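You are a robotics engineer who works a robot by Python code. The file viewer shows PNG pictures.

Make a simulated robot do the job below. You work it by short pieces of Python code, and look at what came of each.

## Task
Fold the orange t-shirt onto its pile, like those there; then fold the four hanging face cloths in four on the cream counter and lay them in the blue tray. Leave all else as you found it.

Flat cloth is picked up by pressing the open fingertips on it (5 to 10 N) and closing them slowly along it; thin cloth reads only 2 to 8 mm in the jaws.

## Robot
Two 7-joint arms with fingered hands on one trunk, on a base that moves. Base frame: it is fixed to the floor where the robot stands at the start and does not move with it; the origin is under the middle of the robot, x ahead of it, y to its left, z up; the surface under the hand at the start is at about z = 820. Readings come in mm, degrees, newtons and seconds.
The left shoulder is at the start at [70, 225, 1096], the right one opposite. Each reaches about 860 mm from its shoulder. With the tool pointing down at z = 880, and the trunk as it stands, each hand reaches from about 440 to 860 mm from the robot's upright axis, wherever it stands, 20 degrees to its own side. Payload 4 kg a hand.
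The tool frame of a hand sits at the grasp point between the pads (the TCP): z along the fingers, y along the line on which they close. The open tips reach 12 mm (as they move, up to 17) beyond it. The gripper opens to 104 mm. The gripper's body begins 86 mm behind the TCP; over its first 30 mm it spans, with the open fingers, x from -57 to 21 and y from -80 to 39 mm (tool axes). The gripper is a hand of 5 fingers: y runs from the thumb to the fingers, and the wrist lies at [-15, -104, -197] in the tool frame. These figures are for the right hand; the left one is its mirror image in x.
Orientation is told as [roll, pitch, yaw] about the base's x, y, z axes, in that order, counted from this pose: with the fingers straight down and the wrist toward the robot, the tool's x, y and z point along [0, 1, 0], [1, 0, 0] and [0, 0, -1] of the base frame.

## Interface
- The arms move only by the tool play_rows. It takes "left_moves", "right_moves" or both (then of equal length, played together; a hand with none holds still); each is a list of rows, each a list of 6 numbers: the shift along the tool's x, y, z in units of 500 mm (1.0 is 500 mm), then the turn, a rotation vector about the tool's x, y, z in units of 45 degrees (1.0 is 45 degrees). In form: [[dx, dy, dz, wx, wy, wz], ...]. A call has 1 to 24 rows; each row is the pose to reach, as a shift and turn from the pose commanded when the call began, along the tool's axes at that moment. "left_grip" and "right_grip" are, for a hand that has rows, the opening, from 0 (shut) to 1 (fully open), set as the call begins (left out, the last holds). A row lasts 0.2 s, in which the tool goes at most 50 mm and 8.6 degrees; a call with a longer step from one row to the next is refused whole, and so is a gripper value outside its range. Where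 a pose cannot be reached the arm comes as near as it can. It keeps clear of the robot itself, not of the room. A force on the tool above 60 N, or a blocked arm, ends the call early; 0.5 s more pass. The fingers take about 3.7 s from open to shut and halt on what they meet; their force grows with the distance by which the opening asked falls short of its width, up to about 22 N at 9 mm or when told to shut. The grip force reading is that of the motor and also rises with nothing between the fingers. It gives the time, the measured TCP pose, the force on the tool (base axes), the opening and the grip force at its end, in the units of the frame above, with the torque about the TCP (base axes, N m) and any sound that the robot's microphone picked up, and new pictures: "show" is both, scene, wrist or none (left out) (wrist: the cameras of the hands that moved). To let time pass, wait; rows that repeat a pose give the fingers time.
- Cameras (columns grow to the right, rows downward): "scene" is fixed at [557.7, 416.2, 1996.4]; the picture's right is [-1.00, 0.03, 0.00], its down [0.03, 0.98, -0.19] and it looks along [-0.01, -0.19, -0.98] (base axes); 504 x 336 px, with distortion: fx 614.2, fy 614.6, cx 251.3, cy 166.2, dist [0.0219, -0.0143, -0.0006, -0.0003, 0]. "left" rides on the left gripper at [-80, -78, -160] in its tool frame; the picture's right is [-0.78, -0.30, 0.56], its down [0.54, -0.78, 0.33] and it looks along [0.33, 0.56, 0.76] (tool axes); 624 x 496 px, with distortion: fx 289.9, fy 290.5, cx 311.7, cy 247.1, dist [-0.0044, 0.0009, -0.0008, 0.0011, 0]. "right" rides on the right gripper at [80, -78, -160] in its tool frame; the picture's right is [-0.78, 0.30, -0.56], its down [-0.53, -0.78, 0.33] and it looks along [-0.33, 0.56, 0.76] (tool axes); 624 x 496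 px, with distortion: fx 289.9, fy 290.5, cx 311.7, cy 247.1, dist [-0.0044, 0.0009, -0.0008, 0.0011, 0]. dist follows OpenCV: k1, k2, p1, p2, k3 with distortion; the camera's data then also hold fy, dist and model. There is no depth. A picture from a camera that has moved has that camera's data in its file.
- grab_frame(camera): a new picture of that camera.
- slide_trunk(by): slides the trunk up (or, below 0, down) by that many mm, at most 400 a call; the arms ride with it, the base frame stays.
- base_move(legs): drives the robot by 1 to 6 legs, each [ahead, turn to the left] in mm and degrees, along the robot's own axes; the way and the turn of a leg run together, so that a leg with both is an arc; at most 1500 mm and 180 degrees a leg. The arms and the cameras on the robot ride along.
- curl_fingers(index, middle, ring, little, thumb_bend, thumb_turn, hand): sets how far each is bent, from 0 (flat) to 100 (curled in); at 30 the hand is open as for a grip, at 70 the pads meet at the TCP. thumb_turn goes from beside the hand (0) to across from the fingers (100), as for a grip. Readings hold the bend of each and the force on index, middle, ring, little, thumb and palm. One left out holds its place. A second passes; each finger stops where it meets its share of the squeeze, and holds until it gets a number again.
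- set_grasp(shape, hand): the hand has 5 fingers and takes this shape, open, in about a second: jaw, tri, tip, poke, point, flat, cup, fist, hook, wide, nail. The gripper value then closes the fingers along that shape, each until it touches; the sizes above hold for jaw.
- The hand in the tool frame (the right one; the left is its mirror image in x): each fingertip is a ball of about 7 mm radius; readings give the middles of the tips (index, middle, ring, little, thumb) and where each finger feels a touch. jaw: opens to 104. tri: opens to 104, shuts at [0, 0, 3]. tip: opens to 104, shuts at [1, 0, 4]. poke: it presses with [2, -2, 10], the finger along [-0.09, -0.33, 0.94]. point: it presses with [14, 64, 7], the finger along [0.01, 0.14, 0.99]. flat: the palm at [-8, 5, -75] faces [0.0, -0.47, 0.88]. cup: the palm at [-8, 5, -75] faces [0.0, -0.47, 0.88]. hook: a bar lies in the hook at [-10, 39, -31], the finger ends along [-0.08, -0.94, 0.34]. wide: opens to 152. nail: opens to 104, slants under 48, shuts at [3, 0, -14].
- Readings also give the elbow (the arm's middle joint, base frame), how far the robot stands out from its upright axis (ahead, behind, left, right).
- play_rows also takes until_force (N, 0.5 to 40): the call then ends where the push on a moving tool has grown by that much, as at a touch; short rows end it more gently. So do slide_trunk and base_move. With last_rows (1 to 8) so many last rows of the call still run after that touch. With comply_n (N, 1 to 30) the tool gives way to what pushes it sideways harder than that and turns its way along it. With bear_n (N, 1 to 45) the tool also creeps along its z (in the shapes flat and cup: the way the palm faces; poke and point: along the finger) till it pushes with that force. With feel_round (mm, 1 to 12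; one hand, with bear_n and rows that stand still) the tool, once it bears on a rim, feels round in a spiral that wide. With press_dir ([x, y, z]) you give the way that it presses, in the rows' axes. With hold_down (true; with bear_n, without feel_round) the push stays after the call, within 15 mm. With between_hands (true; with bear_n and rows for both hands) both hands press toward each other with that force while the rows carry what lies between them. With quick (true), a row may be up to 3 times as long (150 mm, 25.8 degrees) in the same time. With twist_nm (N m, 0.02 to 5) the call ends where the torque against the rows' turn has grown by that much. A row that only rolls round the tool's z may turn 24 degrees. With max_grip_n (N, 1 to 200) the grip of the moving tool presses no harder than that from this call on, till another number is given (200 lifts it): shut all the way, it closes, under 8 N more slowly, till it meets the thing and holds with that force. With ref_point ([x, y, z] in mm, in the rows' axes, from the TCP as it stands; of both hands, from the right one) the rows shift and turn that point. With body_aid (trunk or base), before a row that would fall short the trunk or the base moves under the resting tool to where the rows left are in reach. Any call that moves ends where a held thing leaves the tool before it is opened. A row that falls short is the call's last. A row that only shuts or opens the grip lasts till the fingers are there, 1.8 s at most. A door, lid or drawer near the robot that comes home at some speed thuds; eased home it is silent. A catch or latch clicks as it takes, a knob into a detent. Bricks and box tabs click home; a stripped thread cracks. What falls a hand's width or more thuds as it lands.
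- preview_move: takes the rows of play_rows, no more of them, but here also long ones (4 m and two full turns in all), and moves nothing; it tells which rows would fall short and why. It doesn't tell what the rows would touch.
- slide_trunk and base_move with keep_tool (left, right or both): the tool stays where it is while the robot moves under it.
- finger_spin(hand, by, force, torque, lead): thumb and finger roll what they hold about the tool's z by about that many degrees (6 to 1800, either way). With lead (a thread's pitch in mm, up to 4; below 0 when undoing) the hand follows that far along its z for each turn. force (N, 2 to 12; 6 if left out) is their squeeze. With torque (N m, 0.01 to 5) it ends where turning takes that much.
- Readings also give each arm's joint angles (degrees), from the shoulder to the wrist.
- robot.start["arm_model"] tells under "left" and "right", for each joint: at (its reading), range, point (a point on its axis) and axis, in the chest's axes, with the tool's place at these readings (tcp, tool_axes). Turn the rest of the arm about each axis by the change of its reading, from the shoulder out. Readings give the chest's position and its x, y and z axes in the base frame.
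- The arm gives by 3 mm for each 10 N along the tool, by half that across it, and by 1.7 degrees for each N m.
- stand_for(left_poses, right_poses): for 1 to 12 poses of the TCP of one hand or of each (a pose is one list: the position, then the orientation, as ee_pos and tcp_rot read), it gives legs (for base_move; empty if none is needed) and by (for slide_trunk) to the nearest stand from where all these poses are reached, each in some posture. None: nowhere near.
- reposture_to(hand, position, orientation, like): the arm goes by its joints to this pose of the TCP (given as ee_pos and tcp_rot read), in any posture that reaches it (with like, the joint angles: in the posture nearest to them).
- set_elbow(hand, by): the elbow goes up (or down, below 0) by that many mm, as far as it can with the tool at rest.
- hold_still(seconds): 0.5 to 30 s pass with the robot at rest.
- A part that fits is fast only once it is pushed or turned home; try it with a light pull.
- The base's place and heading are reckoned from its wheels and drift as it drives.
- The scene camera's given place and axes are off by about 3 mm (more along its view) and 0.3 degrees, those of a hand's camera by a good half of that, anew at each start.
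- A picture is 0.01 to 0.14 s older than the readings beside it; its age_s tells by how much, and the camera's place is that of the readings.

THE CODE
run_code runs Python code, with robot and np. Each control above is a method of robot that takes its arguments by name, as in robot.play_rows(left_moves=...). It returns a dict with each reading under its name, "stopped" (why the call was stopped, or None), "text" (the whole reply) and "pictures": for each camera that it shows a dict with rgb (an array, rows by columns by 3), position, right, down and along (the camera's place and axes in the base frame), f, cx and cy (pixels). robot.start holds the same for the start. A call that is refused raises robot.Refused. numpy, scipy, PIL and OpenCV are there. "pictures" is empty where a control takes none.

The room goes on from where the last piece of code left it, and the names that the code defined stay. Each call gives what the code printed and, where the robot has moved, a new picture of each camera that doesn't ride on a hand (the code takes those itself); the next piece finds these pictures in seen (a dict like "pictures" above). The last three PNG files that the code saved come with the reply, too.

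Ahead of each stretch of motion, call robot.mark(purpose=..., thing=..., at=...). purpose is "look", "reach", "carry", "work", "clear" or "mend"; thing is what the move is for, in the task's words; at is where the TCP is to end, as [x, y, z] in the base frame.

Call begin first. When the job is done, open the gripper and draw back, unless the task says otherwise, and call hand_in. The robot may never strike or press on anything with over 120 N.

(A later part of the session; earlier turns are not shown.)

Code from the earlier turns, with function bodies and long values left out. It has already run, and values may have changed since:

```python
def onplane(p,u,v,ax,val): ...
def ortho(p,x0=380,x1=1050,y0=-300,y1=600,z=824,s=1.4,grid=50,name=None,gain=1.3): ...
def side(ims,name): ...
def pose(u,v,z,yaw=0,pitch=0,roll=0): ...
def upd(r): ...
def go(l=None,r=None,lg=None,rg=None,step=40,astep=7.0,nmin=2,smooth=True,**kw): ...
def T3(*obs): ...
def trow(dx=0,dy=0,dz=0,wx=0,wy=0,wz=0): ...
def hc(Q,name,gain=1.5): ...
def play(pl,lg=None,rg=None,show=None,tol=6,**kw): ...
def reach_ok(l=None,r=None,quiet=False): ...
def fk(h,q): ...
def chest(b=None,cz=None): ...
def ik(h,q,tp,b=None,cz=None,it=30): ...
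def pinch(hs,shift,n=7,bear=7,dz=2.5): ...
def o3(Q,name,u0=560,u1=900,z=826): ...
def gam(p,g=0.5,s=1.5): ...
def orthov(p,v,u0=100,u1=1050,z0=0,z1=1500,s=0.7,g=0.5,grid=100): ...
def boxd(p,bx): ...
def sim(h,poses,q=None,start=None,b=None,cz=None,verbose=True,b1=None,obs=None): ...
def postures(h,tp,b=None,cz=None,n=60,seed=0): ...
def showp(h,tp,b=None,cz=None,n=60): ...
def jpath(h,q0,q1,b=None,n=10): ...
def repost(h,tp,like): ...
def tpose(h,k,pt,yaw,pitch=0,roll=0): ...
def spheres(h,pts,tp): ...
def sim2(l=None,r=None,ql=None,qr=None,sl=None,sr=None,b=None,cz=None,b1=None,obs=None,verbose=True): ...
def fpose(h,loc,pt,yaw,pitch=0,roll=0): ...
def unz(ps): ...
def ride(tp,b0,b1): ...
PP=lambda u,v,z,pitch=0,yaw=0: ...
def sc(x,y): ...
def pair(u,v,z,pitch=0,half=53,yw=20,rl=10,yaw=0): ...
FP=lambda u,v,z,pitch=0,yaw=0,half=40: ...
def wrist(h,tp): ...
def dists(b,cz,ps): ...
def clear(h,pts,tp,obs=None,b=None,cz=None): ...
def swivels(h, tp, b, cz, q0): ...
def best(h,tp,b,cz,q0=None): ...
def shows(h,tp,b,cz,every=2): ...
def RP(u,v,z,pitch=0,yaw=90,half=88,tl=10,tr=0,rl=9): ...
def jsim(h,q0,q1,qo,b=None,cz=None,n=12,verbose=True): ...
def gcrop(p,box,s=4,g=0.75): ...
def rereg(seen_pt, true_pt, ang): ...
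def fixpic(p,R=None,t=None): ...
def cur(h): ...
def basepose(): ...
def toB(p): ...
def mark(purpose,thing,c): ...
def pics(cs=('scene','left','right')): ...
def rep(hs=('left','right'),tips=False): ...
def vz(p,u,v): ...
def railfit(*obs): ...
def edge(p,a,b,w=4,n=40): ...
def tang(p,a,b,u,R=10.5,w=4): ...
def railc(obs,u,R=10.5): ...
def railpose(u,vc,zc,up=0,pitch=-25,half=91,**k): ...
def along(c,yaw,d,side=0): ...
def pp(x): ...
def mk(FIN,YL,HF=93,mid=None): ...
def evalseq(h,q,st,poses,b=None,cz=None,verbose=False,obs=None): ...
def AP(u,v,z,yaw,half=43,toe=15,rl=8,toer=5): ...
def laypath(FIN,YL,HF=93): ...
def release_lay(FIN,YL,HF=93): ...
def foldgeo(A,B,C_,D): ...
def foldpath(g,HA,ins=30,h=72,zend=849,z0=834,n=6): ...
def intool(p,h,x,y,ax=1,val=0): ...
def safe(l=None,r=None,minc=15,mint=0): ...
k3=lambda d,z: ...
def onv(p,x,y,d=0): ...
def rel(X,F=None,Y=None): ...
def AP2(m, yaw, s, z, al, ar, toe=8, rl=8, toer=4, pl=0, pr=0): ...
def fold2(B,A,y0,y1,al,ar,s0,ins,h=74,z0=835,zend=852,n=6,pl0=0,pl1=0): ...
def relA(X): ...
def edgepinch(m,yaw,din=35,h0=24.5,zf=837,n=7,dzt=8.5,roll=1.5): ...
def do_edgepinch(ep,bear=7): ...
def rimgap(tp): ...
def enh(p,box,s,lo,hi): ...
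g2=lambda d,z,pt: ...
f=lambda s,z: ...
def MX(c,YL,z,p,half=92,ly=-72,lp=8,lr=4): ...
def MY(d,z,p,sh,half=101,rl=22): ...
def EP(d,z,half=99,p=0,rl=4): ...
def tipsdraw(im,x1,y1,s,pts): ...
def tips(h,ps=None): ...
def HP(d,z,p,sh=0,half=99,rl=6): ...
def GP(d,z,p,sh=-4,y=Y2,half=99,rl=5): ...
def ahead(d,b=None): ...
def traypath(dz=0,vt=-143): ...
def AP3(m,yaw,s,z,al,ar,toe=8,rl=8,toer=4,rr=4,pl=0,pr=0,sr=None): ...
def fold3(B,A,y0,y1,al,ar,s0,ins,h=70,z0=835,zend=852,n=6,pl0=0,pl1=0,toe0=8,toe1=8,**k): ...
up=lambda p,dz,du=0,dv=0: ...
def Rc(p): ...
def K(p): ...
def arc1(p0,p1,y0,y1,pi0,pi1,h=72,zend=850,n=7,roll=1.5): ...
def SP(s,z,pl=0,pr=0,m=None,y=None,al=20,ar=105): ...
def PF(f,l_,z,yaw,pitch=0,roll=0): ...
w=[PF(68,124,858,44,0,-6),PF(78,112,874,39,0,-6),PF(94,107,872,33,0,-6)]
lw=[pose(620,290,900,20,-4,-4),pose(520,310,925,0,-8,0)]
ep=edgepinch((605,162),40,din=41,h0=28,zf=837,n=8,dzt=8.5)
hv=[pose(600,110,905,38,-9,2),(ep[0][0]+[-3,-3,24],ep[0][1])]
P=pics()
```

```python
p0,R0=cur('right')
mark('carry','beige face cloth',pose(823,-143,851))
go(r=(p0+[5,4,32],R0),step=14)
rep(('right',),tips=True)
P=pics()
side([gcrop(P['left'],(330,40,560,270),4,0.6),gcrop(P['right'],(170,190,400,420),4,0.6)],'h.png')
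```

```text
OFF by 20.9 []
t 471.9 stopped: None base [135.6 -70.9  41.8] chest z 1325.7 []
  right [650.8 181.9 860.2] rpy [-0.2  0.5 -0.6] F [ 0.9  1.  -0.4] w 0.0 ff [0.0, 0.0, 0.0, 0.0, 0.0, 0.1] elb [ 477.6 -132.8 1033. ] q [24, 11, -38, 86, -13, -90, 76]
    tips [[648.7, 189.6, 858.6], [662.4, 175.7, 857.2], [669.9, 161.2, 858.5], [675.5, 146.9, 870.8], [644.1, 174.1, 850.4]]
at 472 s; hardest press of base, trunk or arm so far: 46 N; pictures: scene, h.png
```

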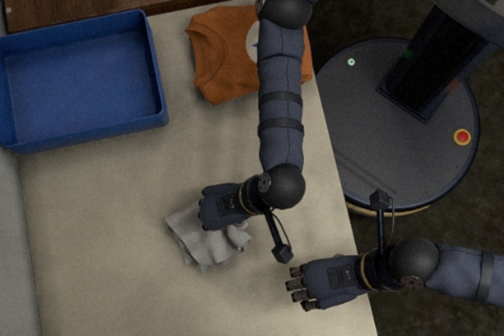

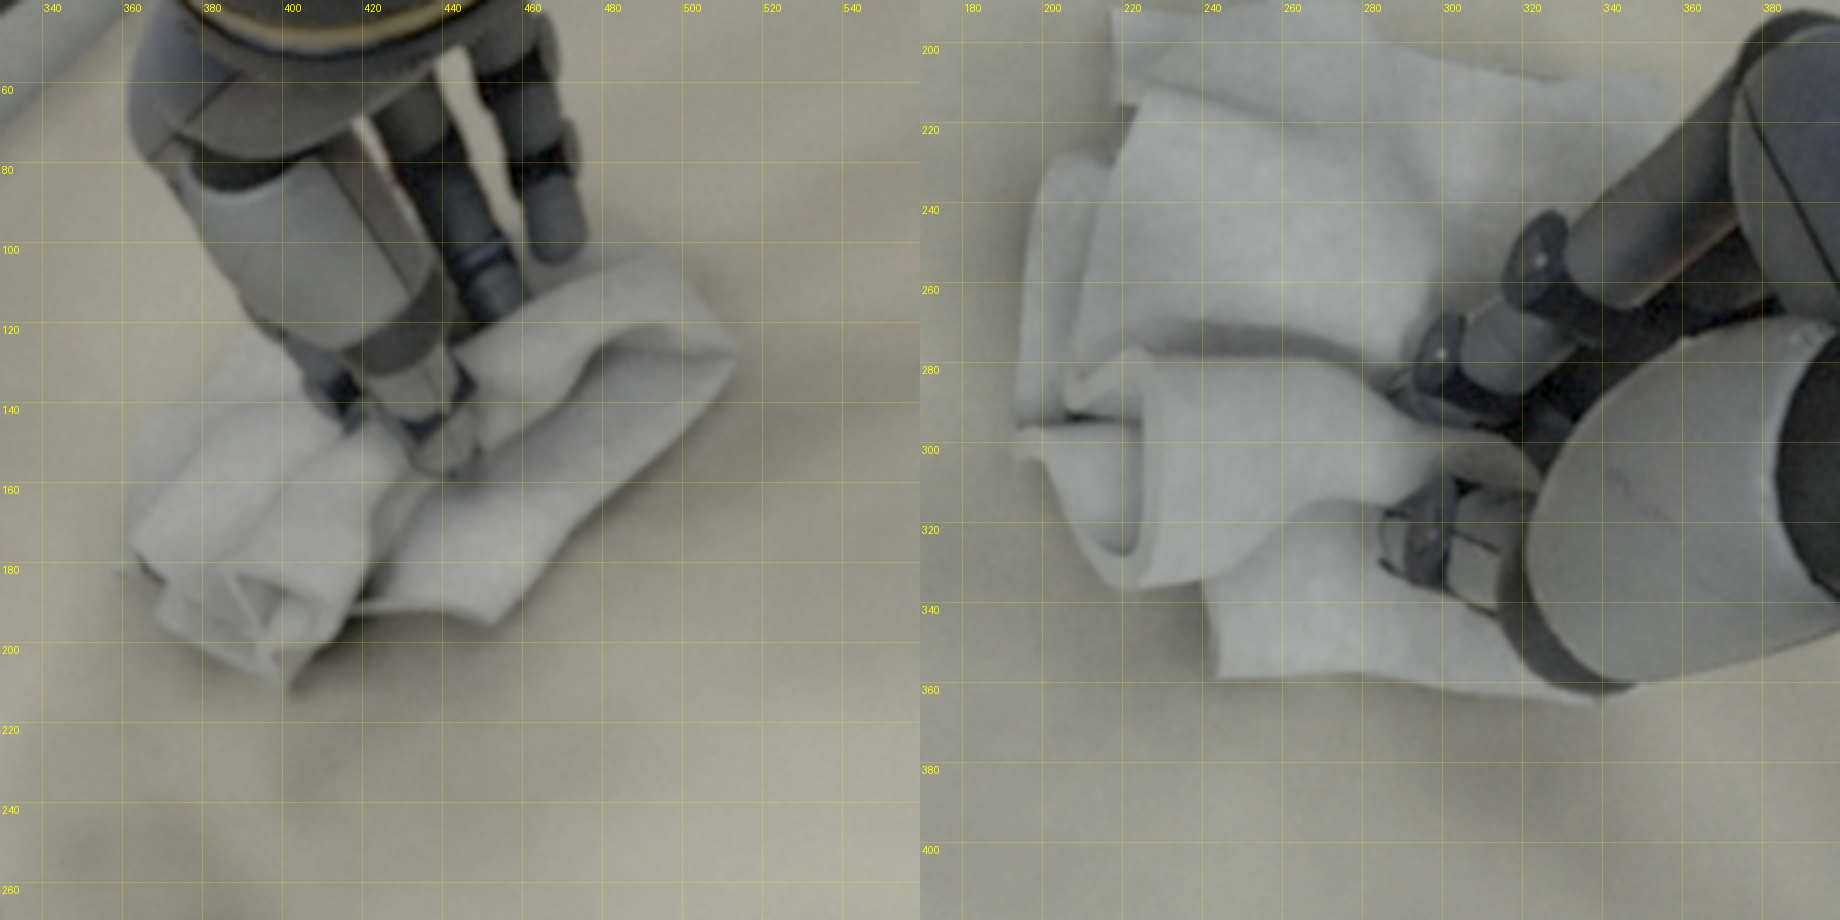

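```python
R0=np.array([[0,1,0],[1,0,0],[0,0,-1.]])
import types,dis
def gl(code):
    s=set(i.argval for i in dis.get_instructions(code) if i.opname=='LOAD_GLOBAL')
    for c_ in code.co_consts:
        if isinstance(c_,types.CodeType): s|=gl(c_)
    return s
used={}
for n_,f_ in list(globals().items()):
    if isinstance(f_,types.FunctionType) and f_.__globals__ is globals():
        for g_ in gl(f_.__code__):
            if g_ in globals(): used.setdefault(g_,[]).append(n_)
print({k_:(type(globals()[k_]).__name__,v_[:4]) for k_,v_ in used.items() if not isinstance(globals()[k_],(types.FunctionType,types.ModuleType))})
print(sorted(k_ for k_ in used if isinstance(globals()[k_],types.FunctionType)))
rep(tips=True)
P=pics()
side([gam(P['left'],0.7,1.4),gam(P['right'],0.7,1.4)],'h.png')
ortho(P['scene'],540,800,80,320,z=830,s=3.6,grid=20,gain=1.25,name='o.png')
```

```text
{'RW': ('ndarray', ['ortho', 'W', 'C', 'cur']), 'R0': ('ndarray', ['Rb', 'rpy']), 'Rot': ('type', ['Rb', 'rpy', 'torows', 'plan']), 'ST': ('dict', ['cur', 'upd', 'basepose', 'rep']), 'G': ('dict', ['cur', 'basepose', 'rep', 'mark']), 'Slerp': ('type', ['plan']), 'PchipInterpolator': ('type', ['plan']), 'robot': ('Robot', ['play', 'prev', 'mark', 'pics']), 'HIST': ('list', ['pics']), 'AM': ('dict', ['fk', 'ik', 'postures', 'swivels']), 'Z': ('list', ['pinch']), 'OBS': ('dict', ['clear']), 'TORSO': ('tuple', ['clear']), 'Sq': ('dict', ['sc']), 'QR0': ('list', ['shows']), 'NAME': ('str', ['release_lay']), 'YL': ('int', ['rel', 'MY', 'HP']), 'FIN': ('tuple', ['rel', 'MY', 'HP']), 'n': ('str', ['onv']), 'c0': ('ndarray', ['onv']), 'A_': ('tuple', ['relA']), 'F2': ('tuple', ['g2', 'GP']), 'y2': ('int', ['g2']), 'YE': ('float', ['EP']), 'cE': ('ndarray', ['EP']), 'Y2': ('float', ['GP']), 'b0': ('ndarray', ['ahead']),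 'KS': ('dict', ['SP']), 'M': ('tuple', ['SP']), 'YM': ('float', ['SP']), 'F0': ('tuple', ['PF'])}
['AP', 'AP2', 'AP3', 'C', 'K', 'RP', 'Rb', 'Rc', 'W', 'along', 'basepose', 'boxd', 'chest', 'clear', 'cur', 'edge', 'fixpic', 'fk', 'gaussian_filter', 'gl', 'go', 'ik', 'map_coordinates', 'mark', 'ori', 'ortho', 'pair', 'plan', 'play', 'pose', 'postures', 'proj', 'ray', 'reach_ok', 'rel', 'rep', 'rpy', 'side', 'spheres', 'swivels', 'tang', 'toB', 'torows', 'tri', 'trow', 'unz', 'upd', 'vz', 'wrist']
t 471.9 stopped: None base [135.6 -70.9  41.8] chest z 1325.7 []
  left [519.6 309.9 925.1] rpy [ 0.1 -8.2  0.2] F [-1.6 -0.  -1.5] w 32.0 ff [0.1, 0.0, 0.0, 0.0, 0.0, 0.1] elb [ 110.   433.7 1188. ] q [61, 34, -91, 97, 34, -38, 42]
    tips [[542.4, 303.8, 924.3], [542.6, 321.5, 924.6], [542.2, 337.8, 927.9], [541.9, 352.6, 940.5], [495.9, 310.1, 918.7]]
  right [650.8 181.9 860.2] rpy [-0.2  0.5 -0.6] F [ 0.9  1.  -0.4] w 0.0 ff [0.0, 0.0, 0.0, 0.0, 0.0, 0.1] elb [ 477.6 -132.8 1033. ] q [24, 11, -38, 86, -13, -90, 76]
    tips [[652.9, 189.0, 857.0], [653.5, 169.6, 855.5], [651.1, 153.7, 858.9], [652.9, 139.5, 872.4], [637.1, 180.2, 856.8]]
at 472 s; hardest press of base, trunk or arm so far: 46 N; pictures: h.png, o.png
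```

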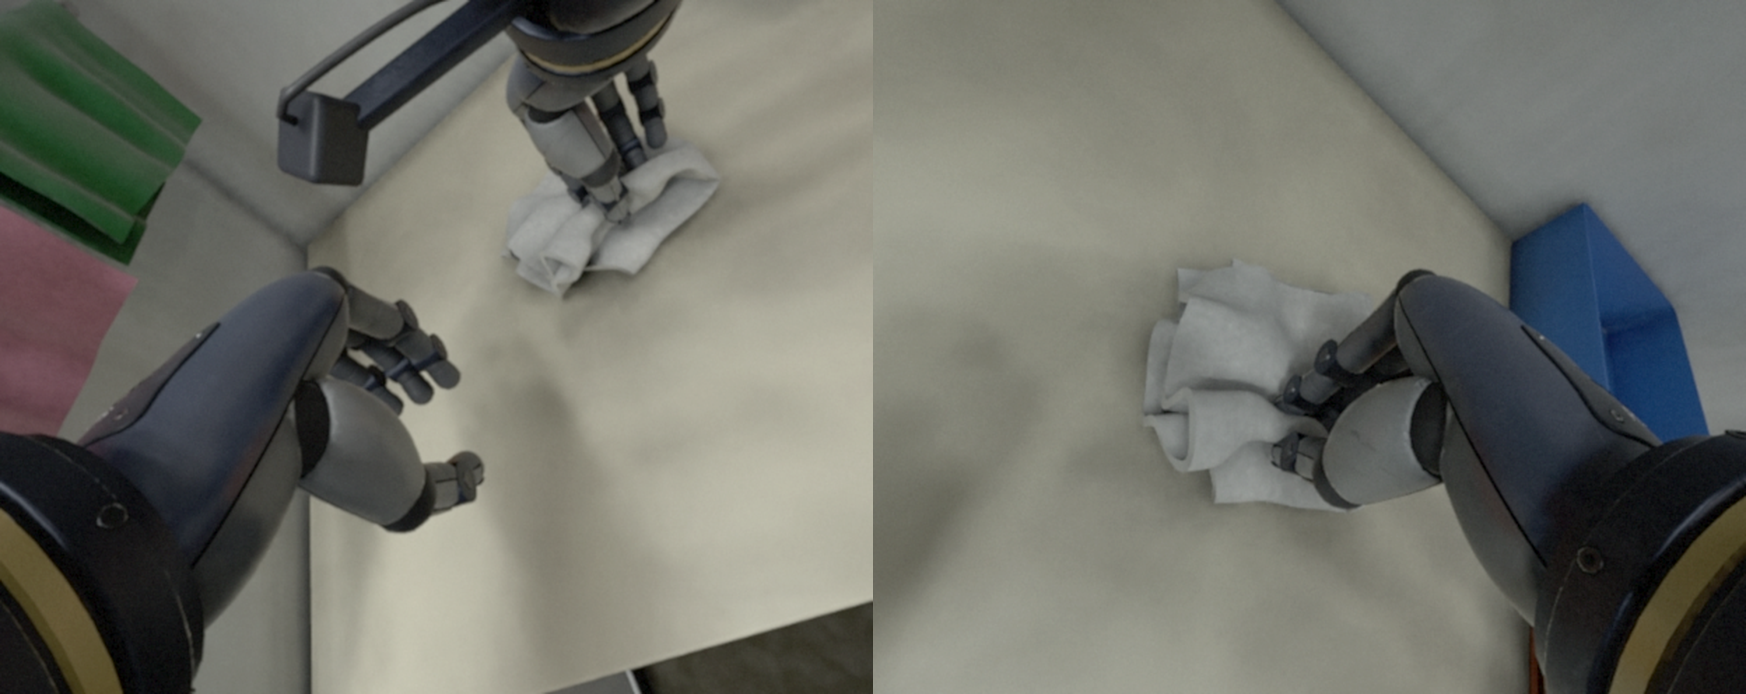

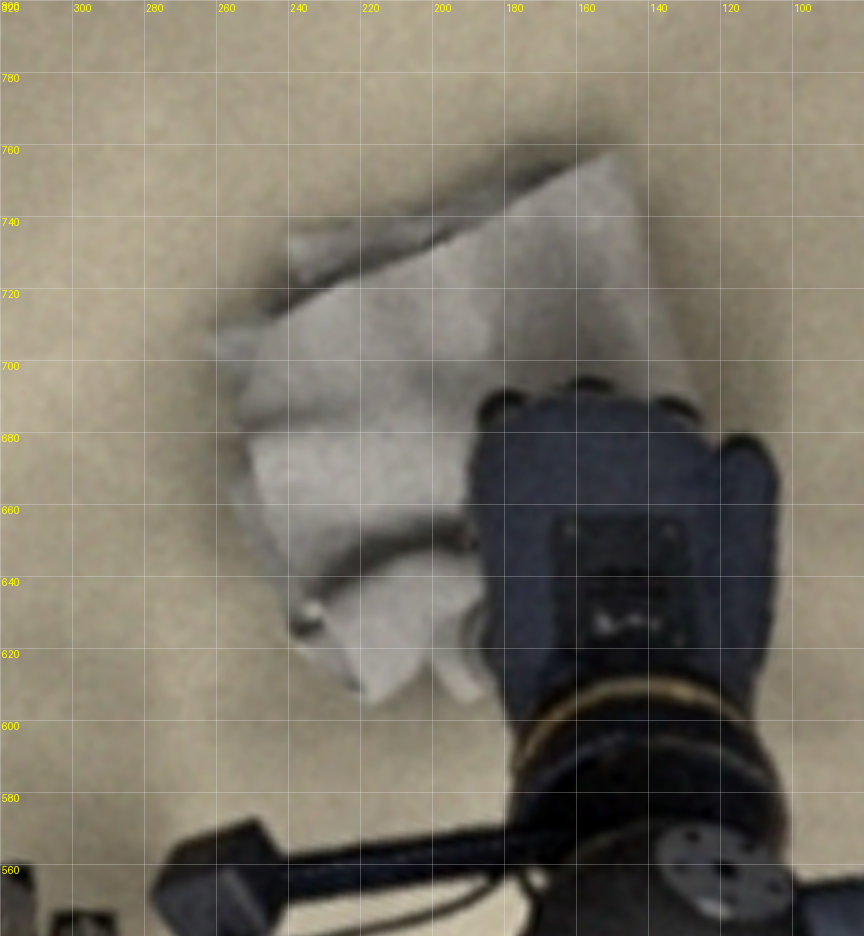

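```python
_PROT={k_:globals()[k_] for k_ in ['RW','R0','Rot','ST','G','AM','Z','OBS','TORSO','HIST','C','K','RP','Rb','Rc','W','along','basepose','boxd','chest','clear','cur','fixpic','fk','go','ik','mark','ori','ortho','plan','pose','proj','ray','reach_ok','rel','rep','rpy','side','toB','torows','tri','trow','unz','upd','safe','pinch','pics','tips','gcrop','gam','evalseq']}
def guard():
    bad=[k_ for k_,v_ in _PROT.items() if globals()[k_] is not v_]
    for k_ in bad: globals()[k_]=_PROT[k_]
    if bad: raise RuntimeError('overwritten: %s'%bad)
_play=play
def play(*a_,**k_):
    guard();return _play(*a_,**k_)
for nm,cam,px,z_ in (('A','left',(453,196),828),('S0','left',(513,128),830),('B','left',(402,211),828),('A','right',(244,358),828),('B','right',(222,336),835)):
    print(nm,np.round(onplane(P[cam],*px,2,z_)))
print(T3((P['left'],453,196),(P['right'],244,358)))
side([ortho(P['left'],560,780,80,300,z=828,s=4,grid=20,gain=1.5),ortho(P['right'],560,780,80,300,z=828,s=4,grid=20,gain=1.5)],'o.png')
```

```text
A [608. 192. 828.]
S0 [635. 117. 830.]
B [627. 238. 828.]
A [608. 194. 828.]
B [613. 216. 835.]
(array([608.3, 192.6, 826.4]), [1.0, 1.0])
at 472 s; hardest press of base, trunk or arm so far: 46 N; pictures: o.png
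```

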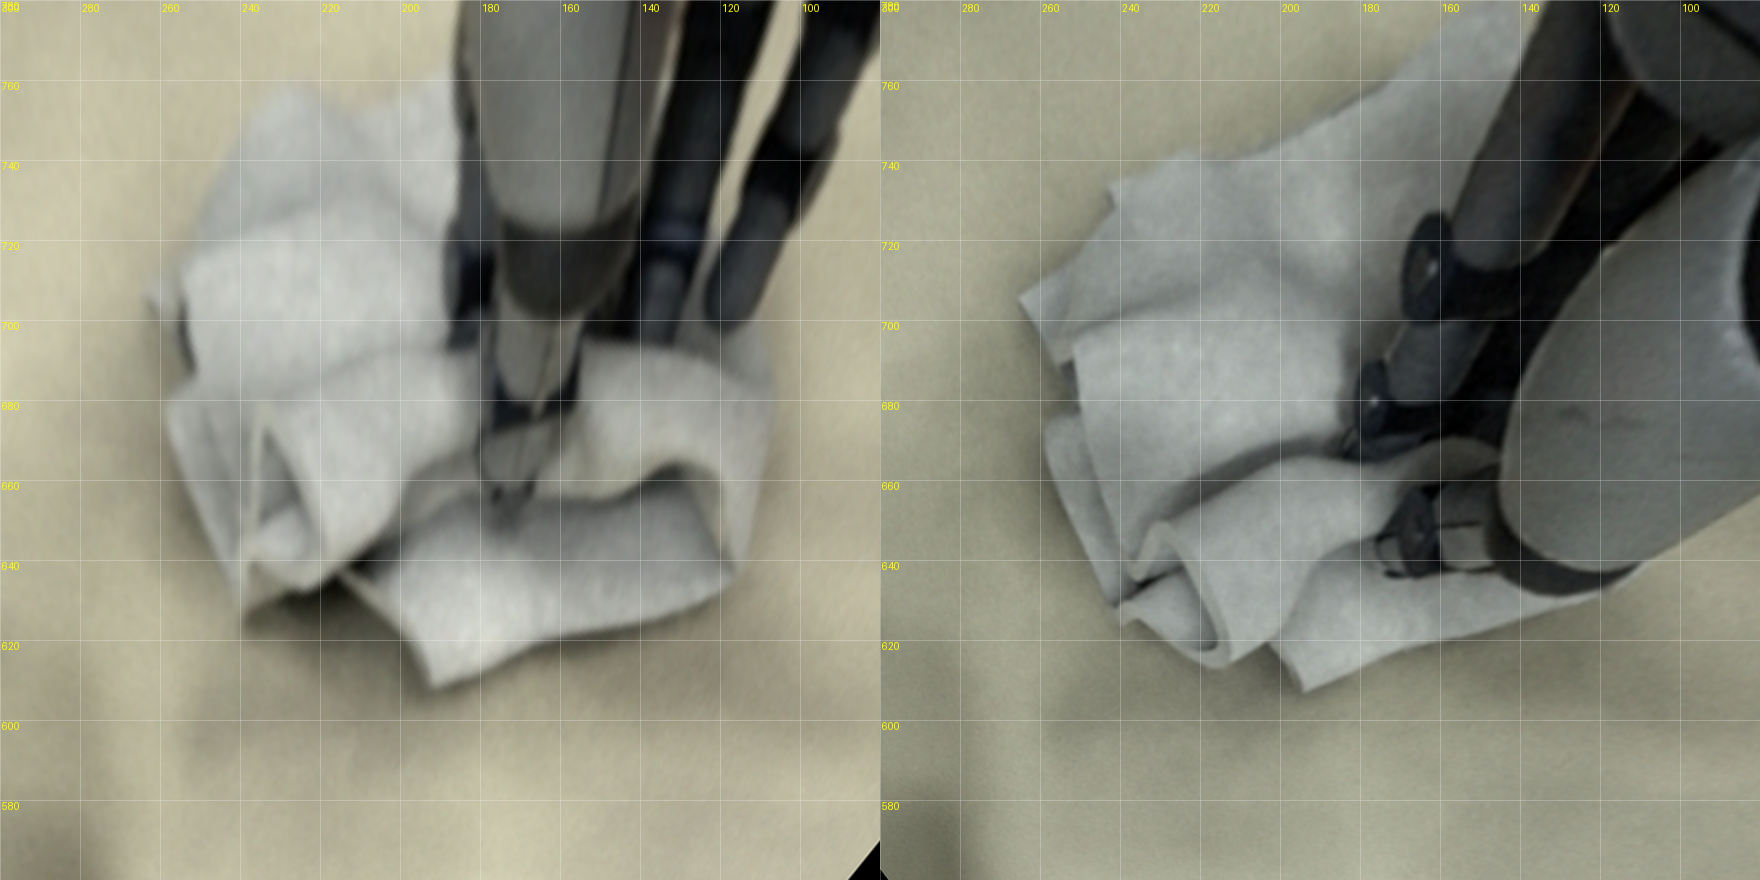

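```python
w=[pose(648,170,885,10,-10,1),pose(636,148,908,20,-22,2)]
if safe(r=w):
    mark('mend','beige face cloth',pose(655,148,850))
    go(r=w,step=16)
rep(('right',))
P=pics()
side([gcrop(P['left'],(330,20,590,280),3.5,0.6),gcrop(P['right'],(150,170,410,430),3.5,0.6)],'h.png')
ortho(P['scene'],540,800,80,320,z=830,s=3.6,grid=20,gain=1.25,name='o.png')
```

```text
right end q [13, 27, -48, 109, -28, -77, 77] elb [ 489. -241. 1036.] err 0 {}
t 473.6 stopped: None base [135.7 -71.   41.8] chest z 1326.0 []
  right [635.8 148.  908.5] rpy [  1.7 -22.2  20.4] F [ 0.5  2.3 -0.9] w 0.0 ff [0.0, 0.1, 0.0, 0.1, 0.0, 0.0] elb [ 488.9 -241.  1037. ] q [13, 27, -48, 108, -28, -77, 77]
at 474 s; hardest press of base, trunk or arm so far: 46 N; pictures: scene, h.png, o.png
```

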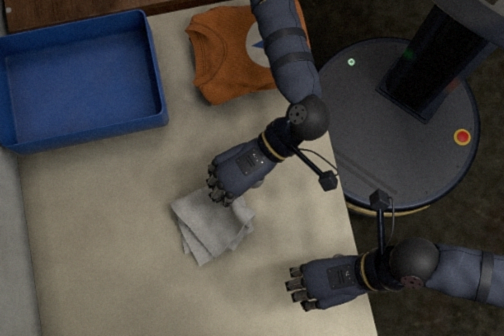

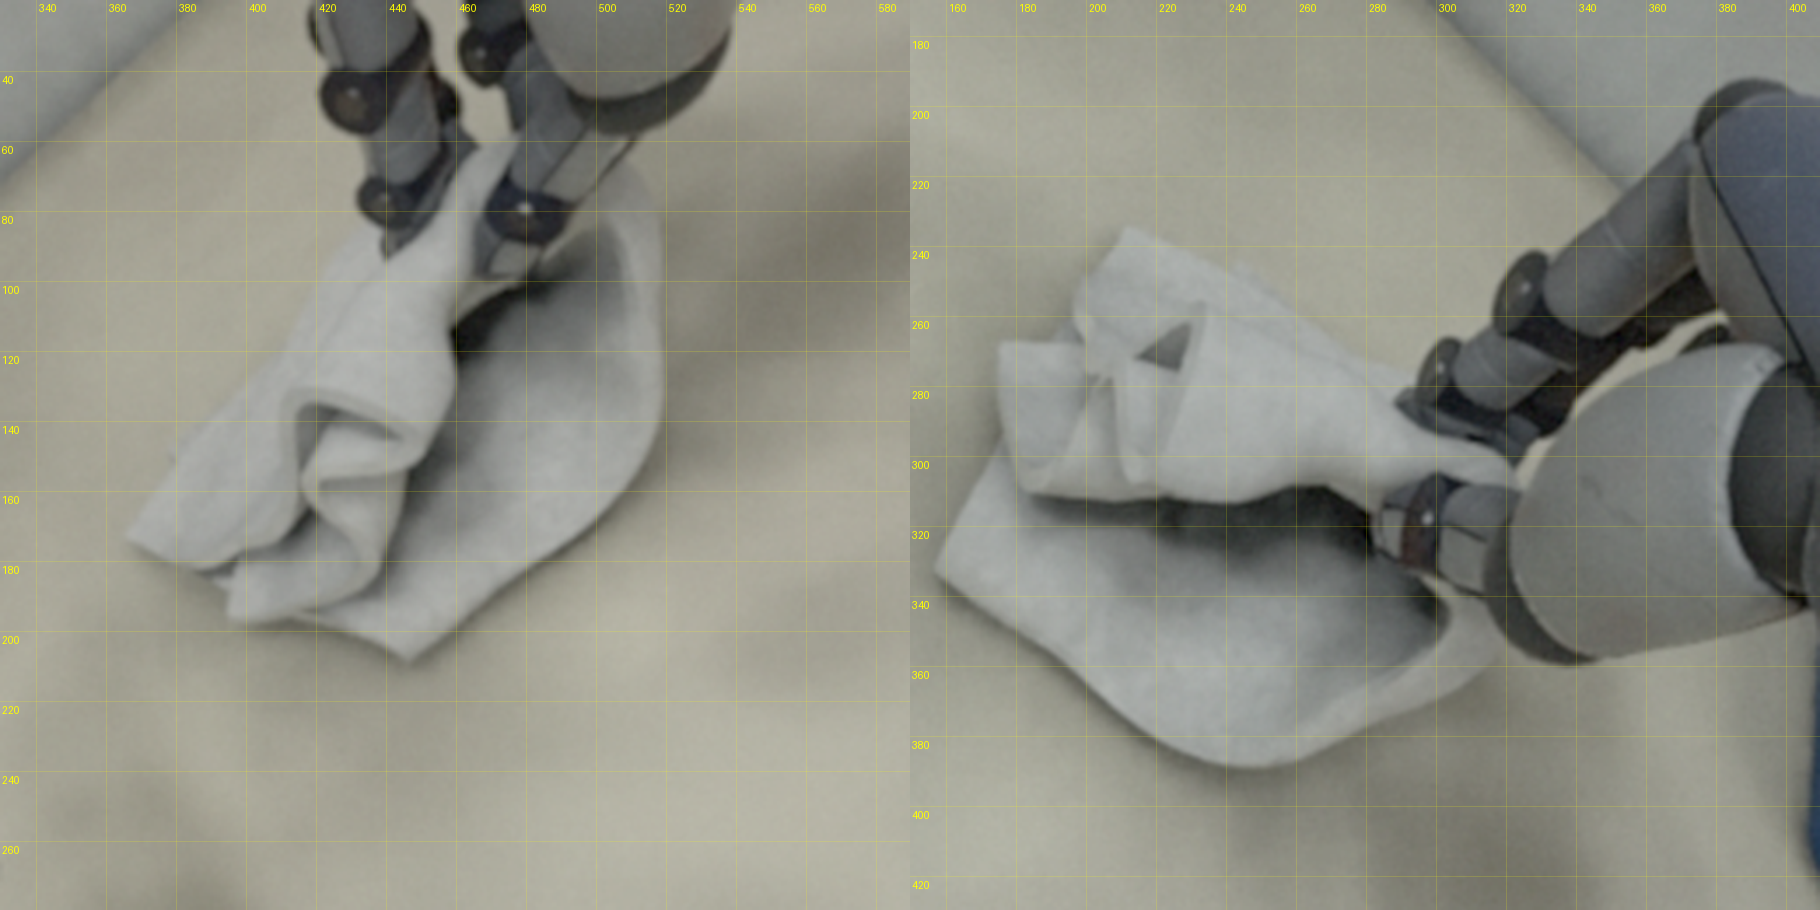

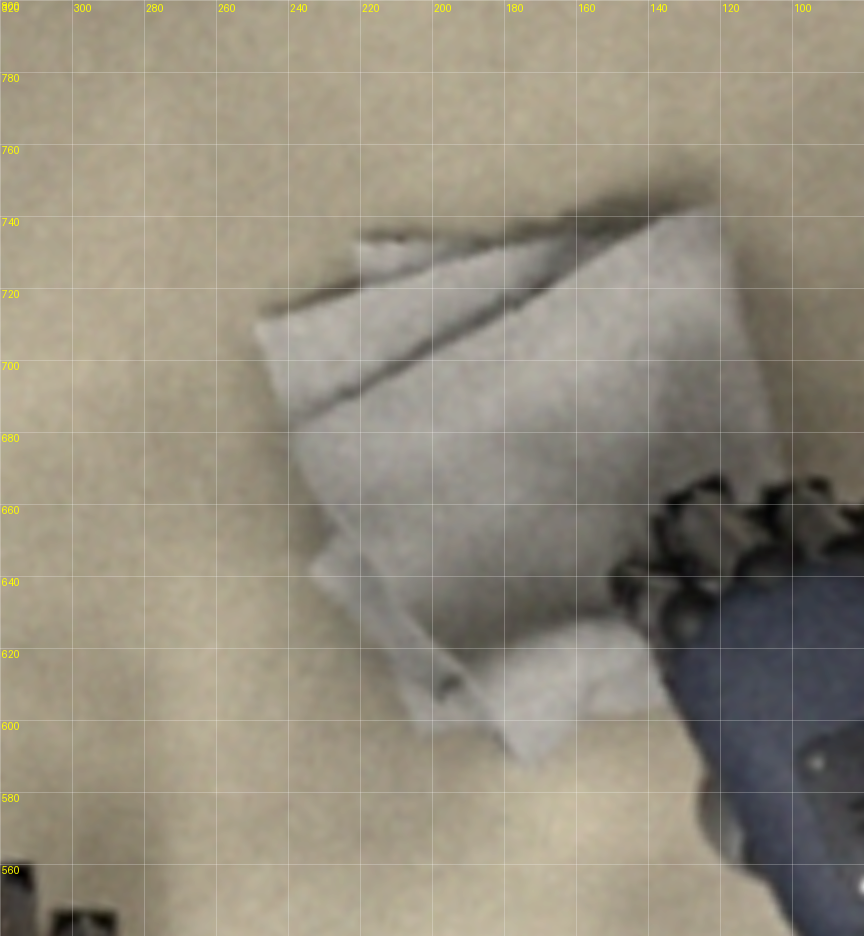

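```python
w=[pose(640,149,888,16,-27,1.5),pose(643,150,864,12,-30,1.5)]
if safe(r=w): go(r=w,step=12)
rep(('right',))
P=pics()
side([gcrop(P['left'],(330,20,590,280),3.5,0.6),gcrop(P['right'],(150,170,410,430),3.5,0.6)],'h.png')
side([ortho(P['scene'],560,780,60,280,z=830,s=4,grid=20,gain=1.25),ortho(P['right'],560,780,60,280,z=828,s=4,grid=20,gain=1.5)],'o.png')
```

```text
right end q [11, 20, -51, 95, -46, -77, 90] elb [ 460. -217. 1020.] err 0 {}
t 475.1 stopped: None base [135.6 -70.9  41.8] chest z 1325.8 []
  right [642.9 150.7 864.1] rpy [  1.6 -29.9  11.8] F [-0.5  1.   2.7] w 0.0 ff [0.1, 0.1, 0.0, 0.1, 0.0, 0.0] elb [ 460.7 -216.2 1021. ] q [12, 20, -51, 95, -45, -78, 90]
at 475 s; hardest press of base, trunk or arm so far: 46 N; pictures: scene, h.png, o.png
```

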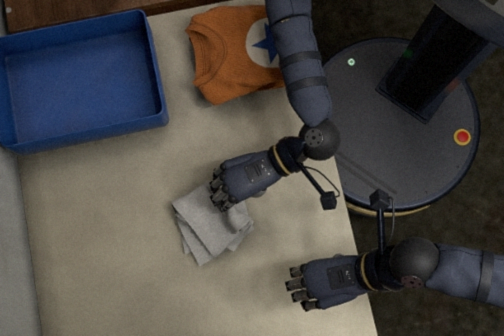

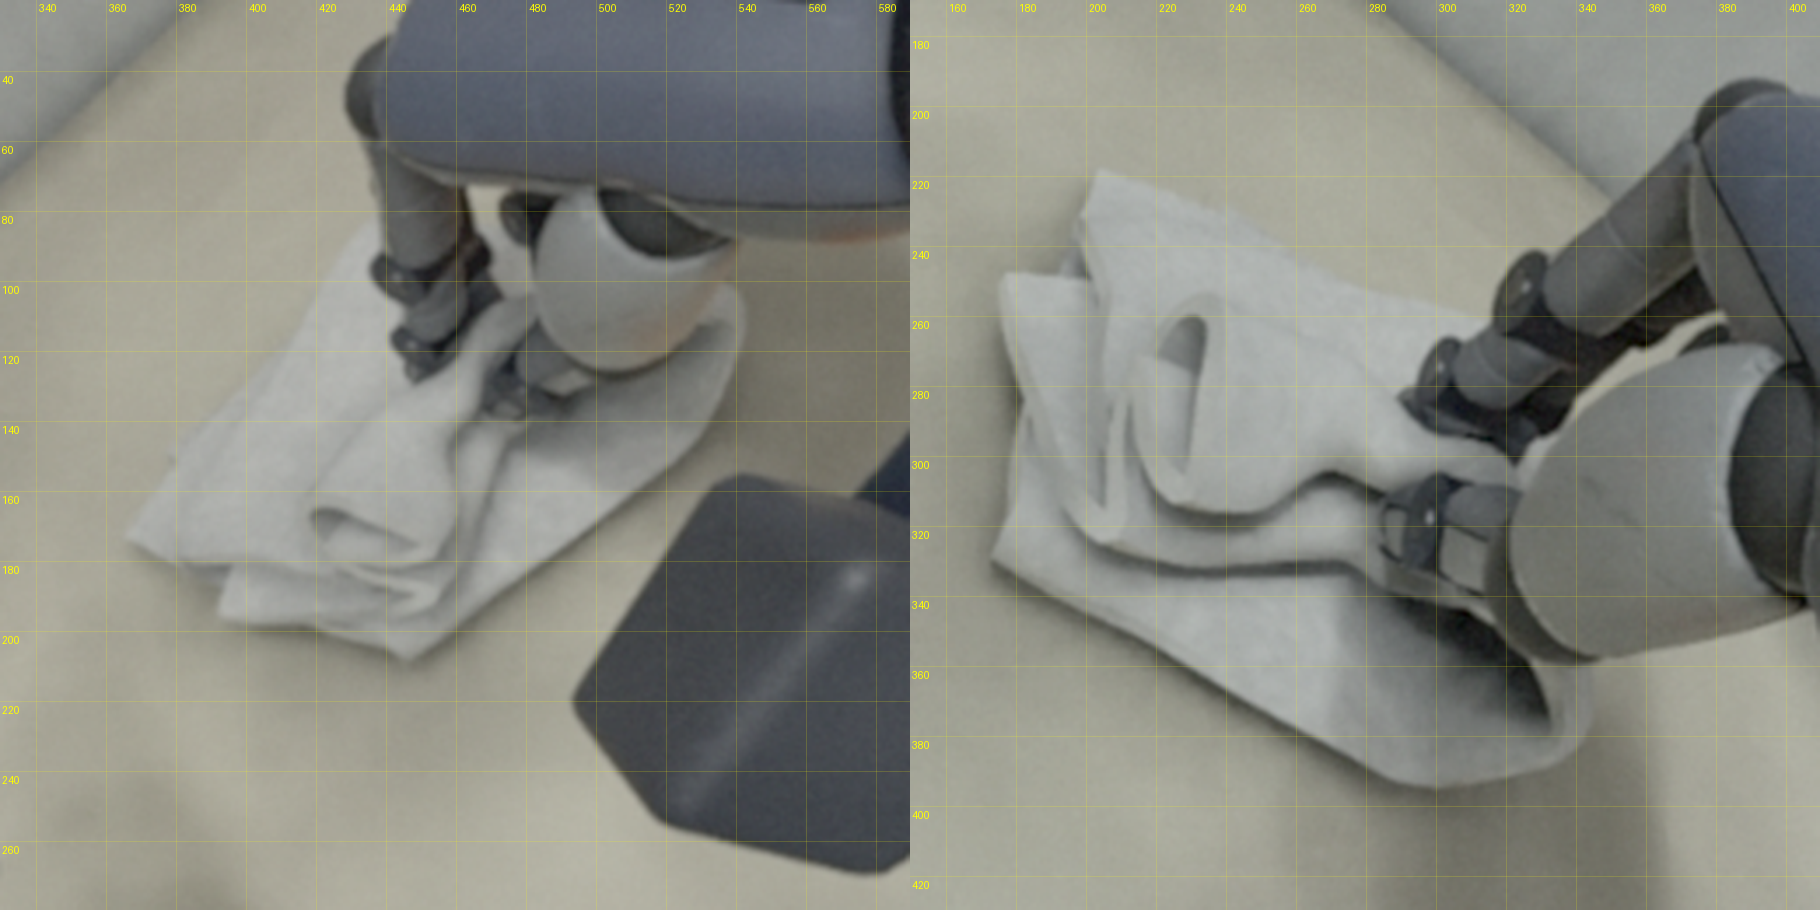

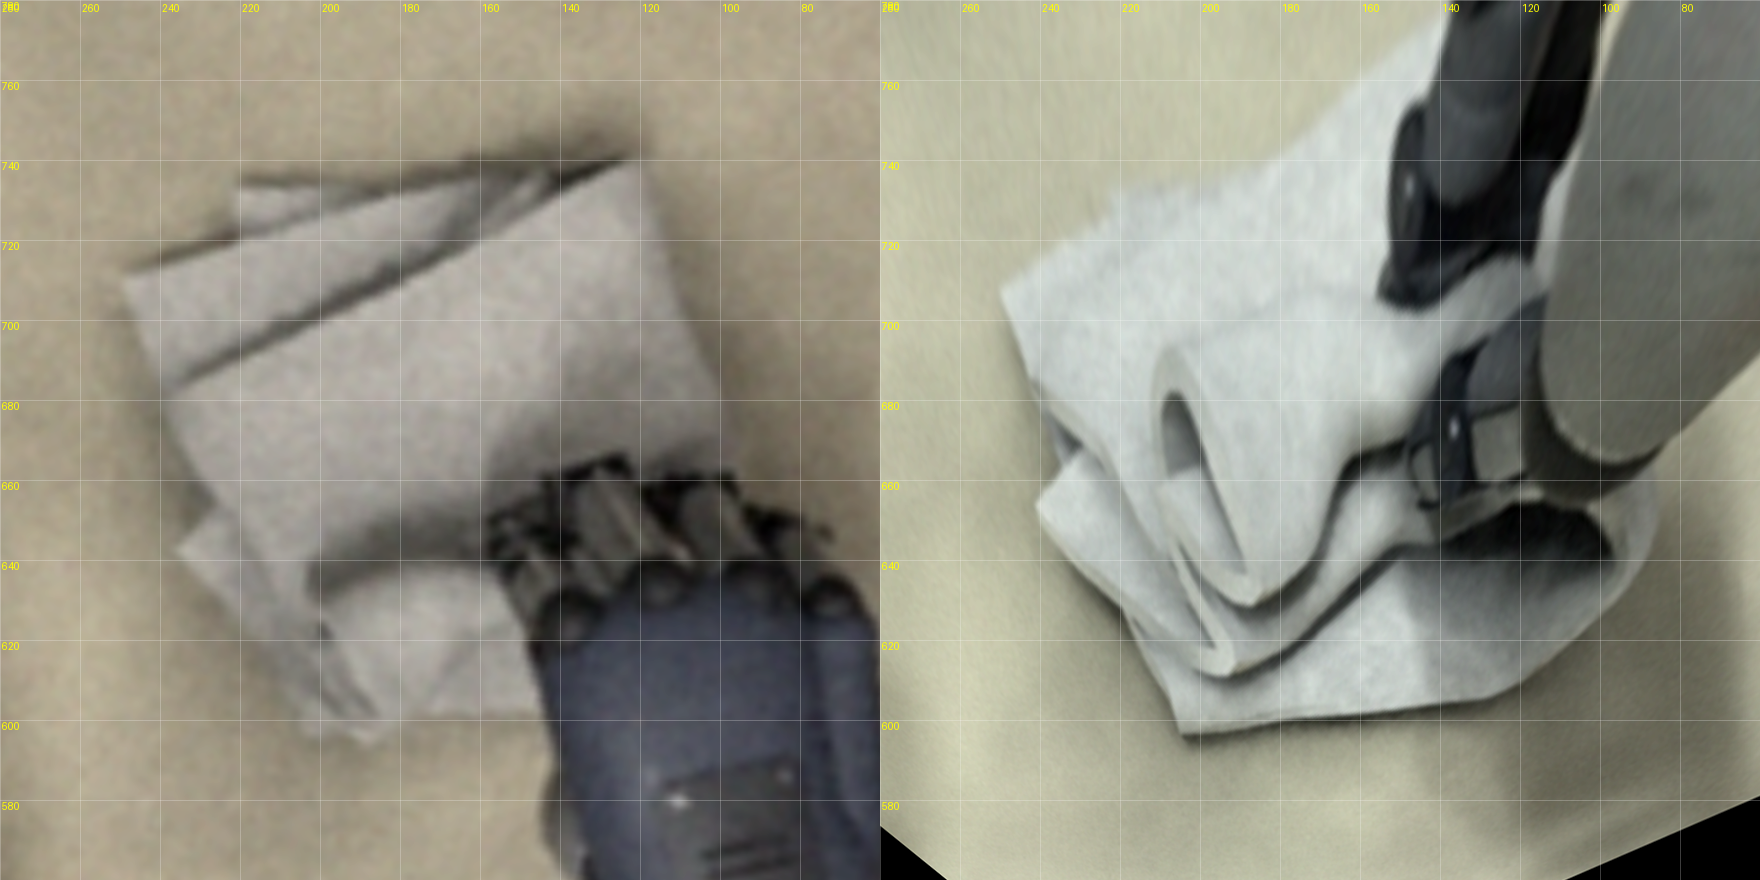

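```python
w=[pose(634,148,900,14,-28,1.5),pose(613,144,884,13,-30,1.5),pose(602,142,862,12,-32,1.5),pose(602,142,847,11,-33,1.5)]
if safe(r=w): go(r=w,step=14)
rep(('right',),tips=True)
P=pics()
side([gcrop(P['left'],(330,20,590,280),3.5,0.6),gcrop(P['right'],(150,170,410,430),3.5,0.6)],'h.png')
side([ortho(P['scene'],540,760,60,280,z=830,s=4,grid=20,gain=1.25),ortho(P['right'],540,760,60,280,z=828,s=4,grid=20,gain=1.5)],'o.png')
```

```text
right end q [8, 18, -55, 93, -54, -81, 95] elb [ 436. -220. 1011.] err 0 {'pile': 31}
t 477.3 stopped: None base [135.7 -71.   41.8] chest z 1325.8 []
  right [601.7 142.  846.9] rpy [  1.5 -32.9  11.1] F [-0.9  1.8  2.9] w 0.0 ff [0.1, 0.0, 0.0, 0.1, 0.0, 0.0] elb [ 434.1 -220.4 1011. ] q [8, 18, -55, 93, -54, -81, 95]
    tips [[606.6, 150.2, 845.8], [611.2, 135.0, 844.7], [606.6, 115.4, 847.2], [606.1, 99.4, 857.5], [594.4, 141.0, 837.3]]
at 477 s; hardest press of base, trunk or arm so far: 46 N; pictures: scene, h.png, o.png
```

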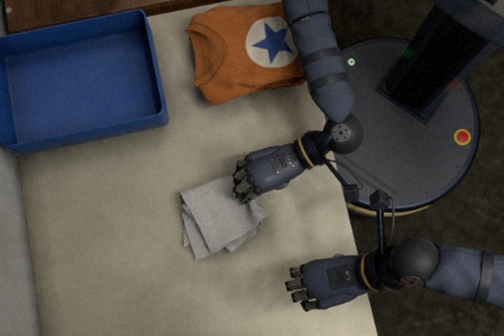

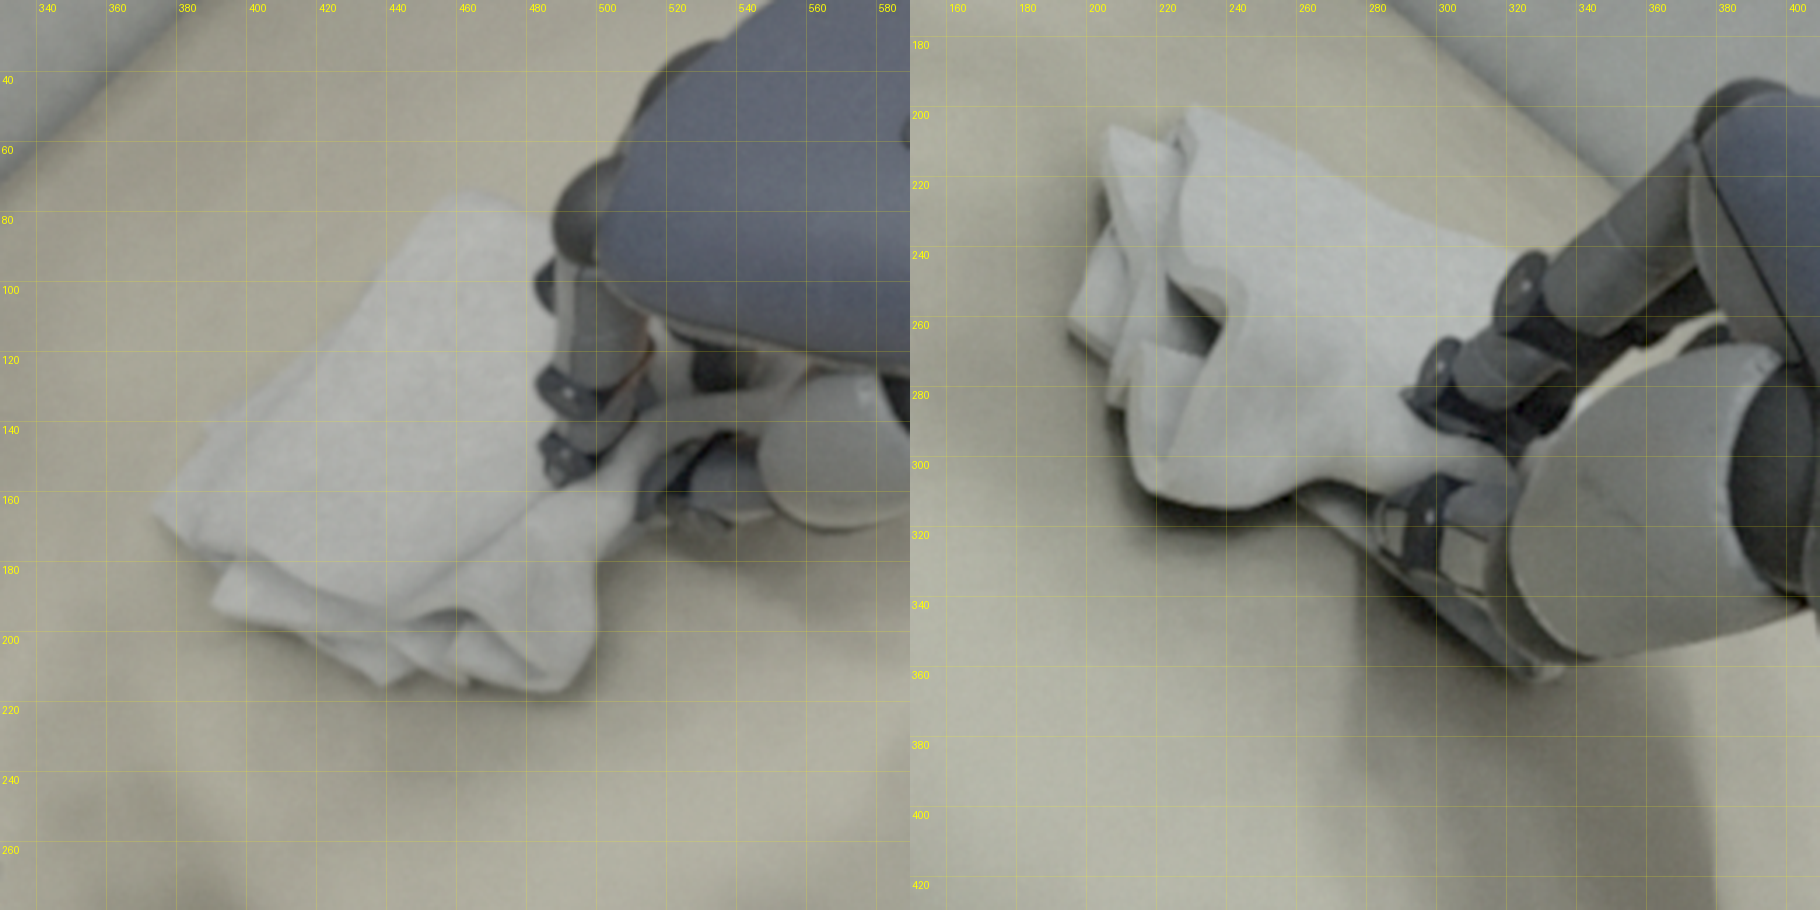

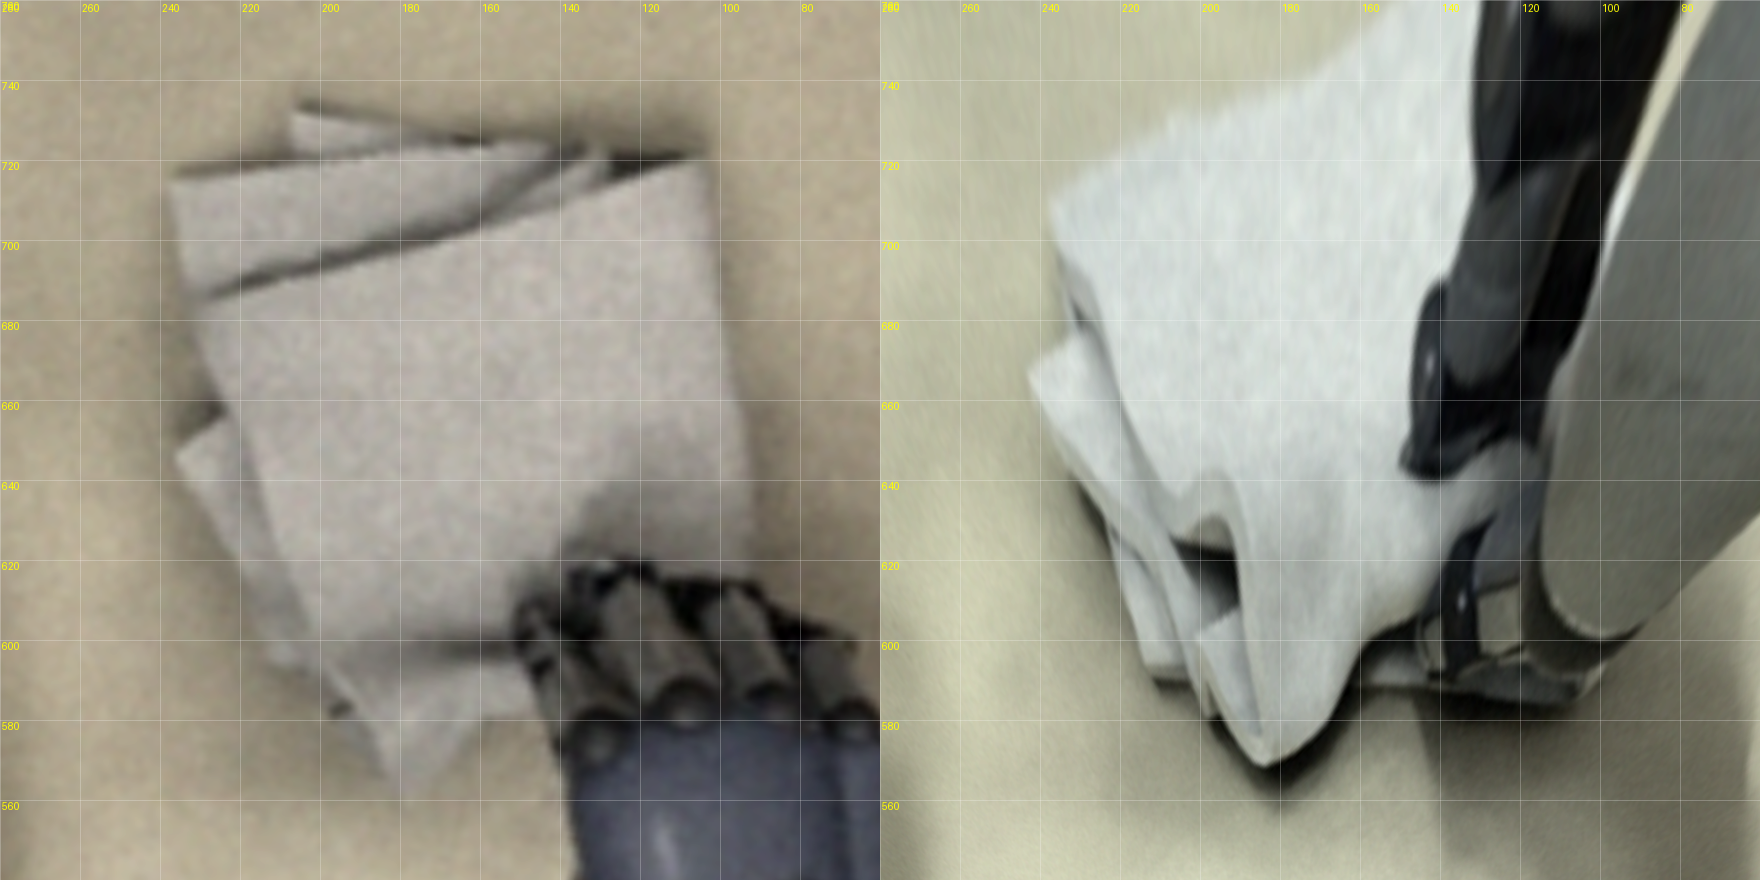

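```python
w=[pose(612,135,890,13,-28,3),pose(632,105,945,17,-22,8),pose(645,62,962,20,-18,14)]
if safe(r=w):
    mark('mend','beige face cloth',w[-1])
    go(r=w,step=20)
rep(('right',))
P=pics()
side([gam(P['left'],0.7,1.4),gam(P['right'],0.7,1.4)],'h.png')
side([ortho(P['scene'],540,800,0,280,z=824,s=3.2,grid=20,gain=1.25),ortho(P['left'],540,800,0,280,z=824,s=3.2,grid=20,gain=1.5)],'o.png')
```

```text
right end q [1, 49, -35, 128, -12, -66, 84] elb [ 514. -361. 1102.] err 0 {}
t 479.6 stopped: None base [135.7 -71.   41.8] chest z 1325.5 []
  right [645.6  61.2 961.9] rpy [ 13.7 -18.1  20.1] F [-1.   1.6  0.3] w 0.0 ff [0.1, 0.0, 0.1, 0.1, 0.0, 0.0] elb [ 517.  -361.2 1106. ] q [2, 50, -36, 128, -12, -66, 84]
at 480 s; hardest press of base, trunk or arm so far: 46 N; pictures: scene, h.png, o.png
```

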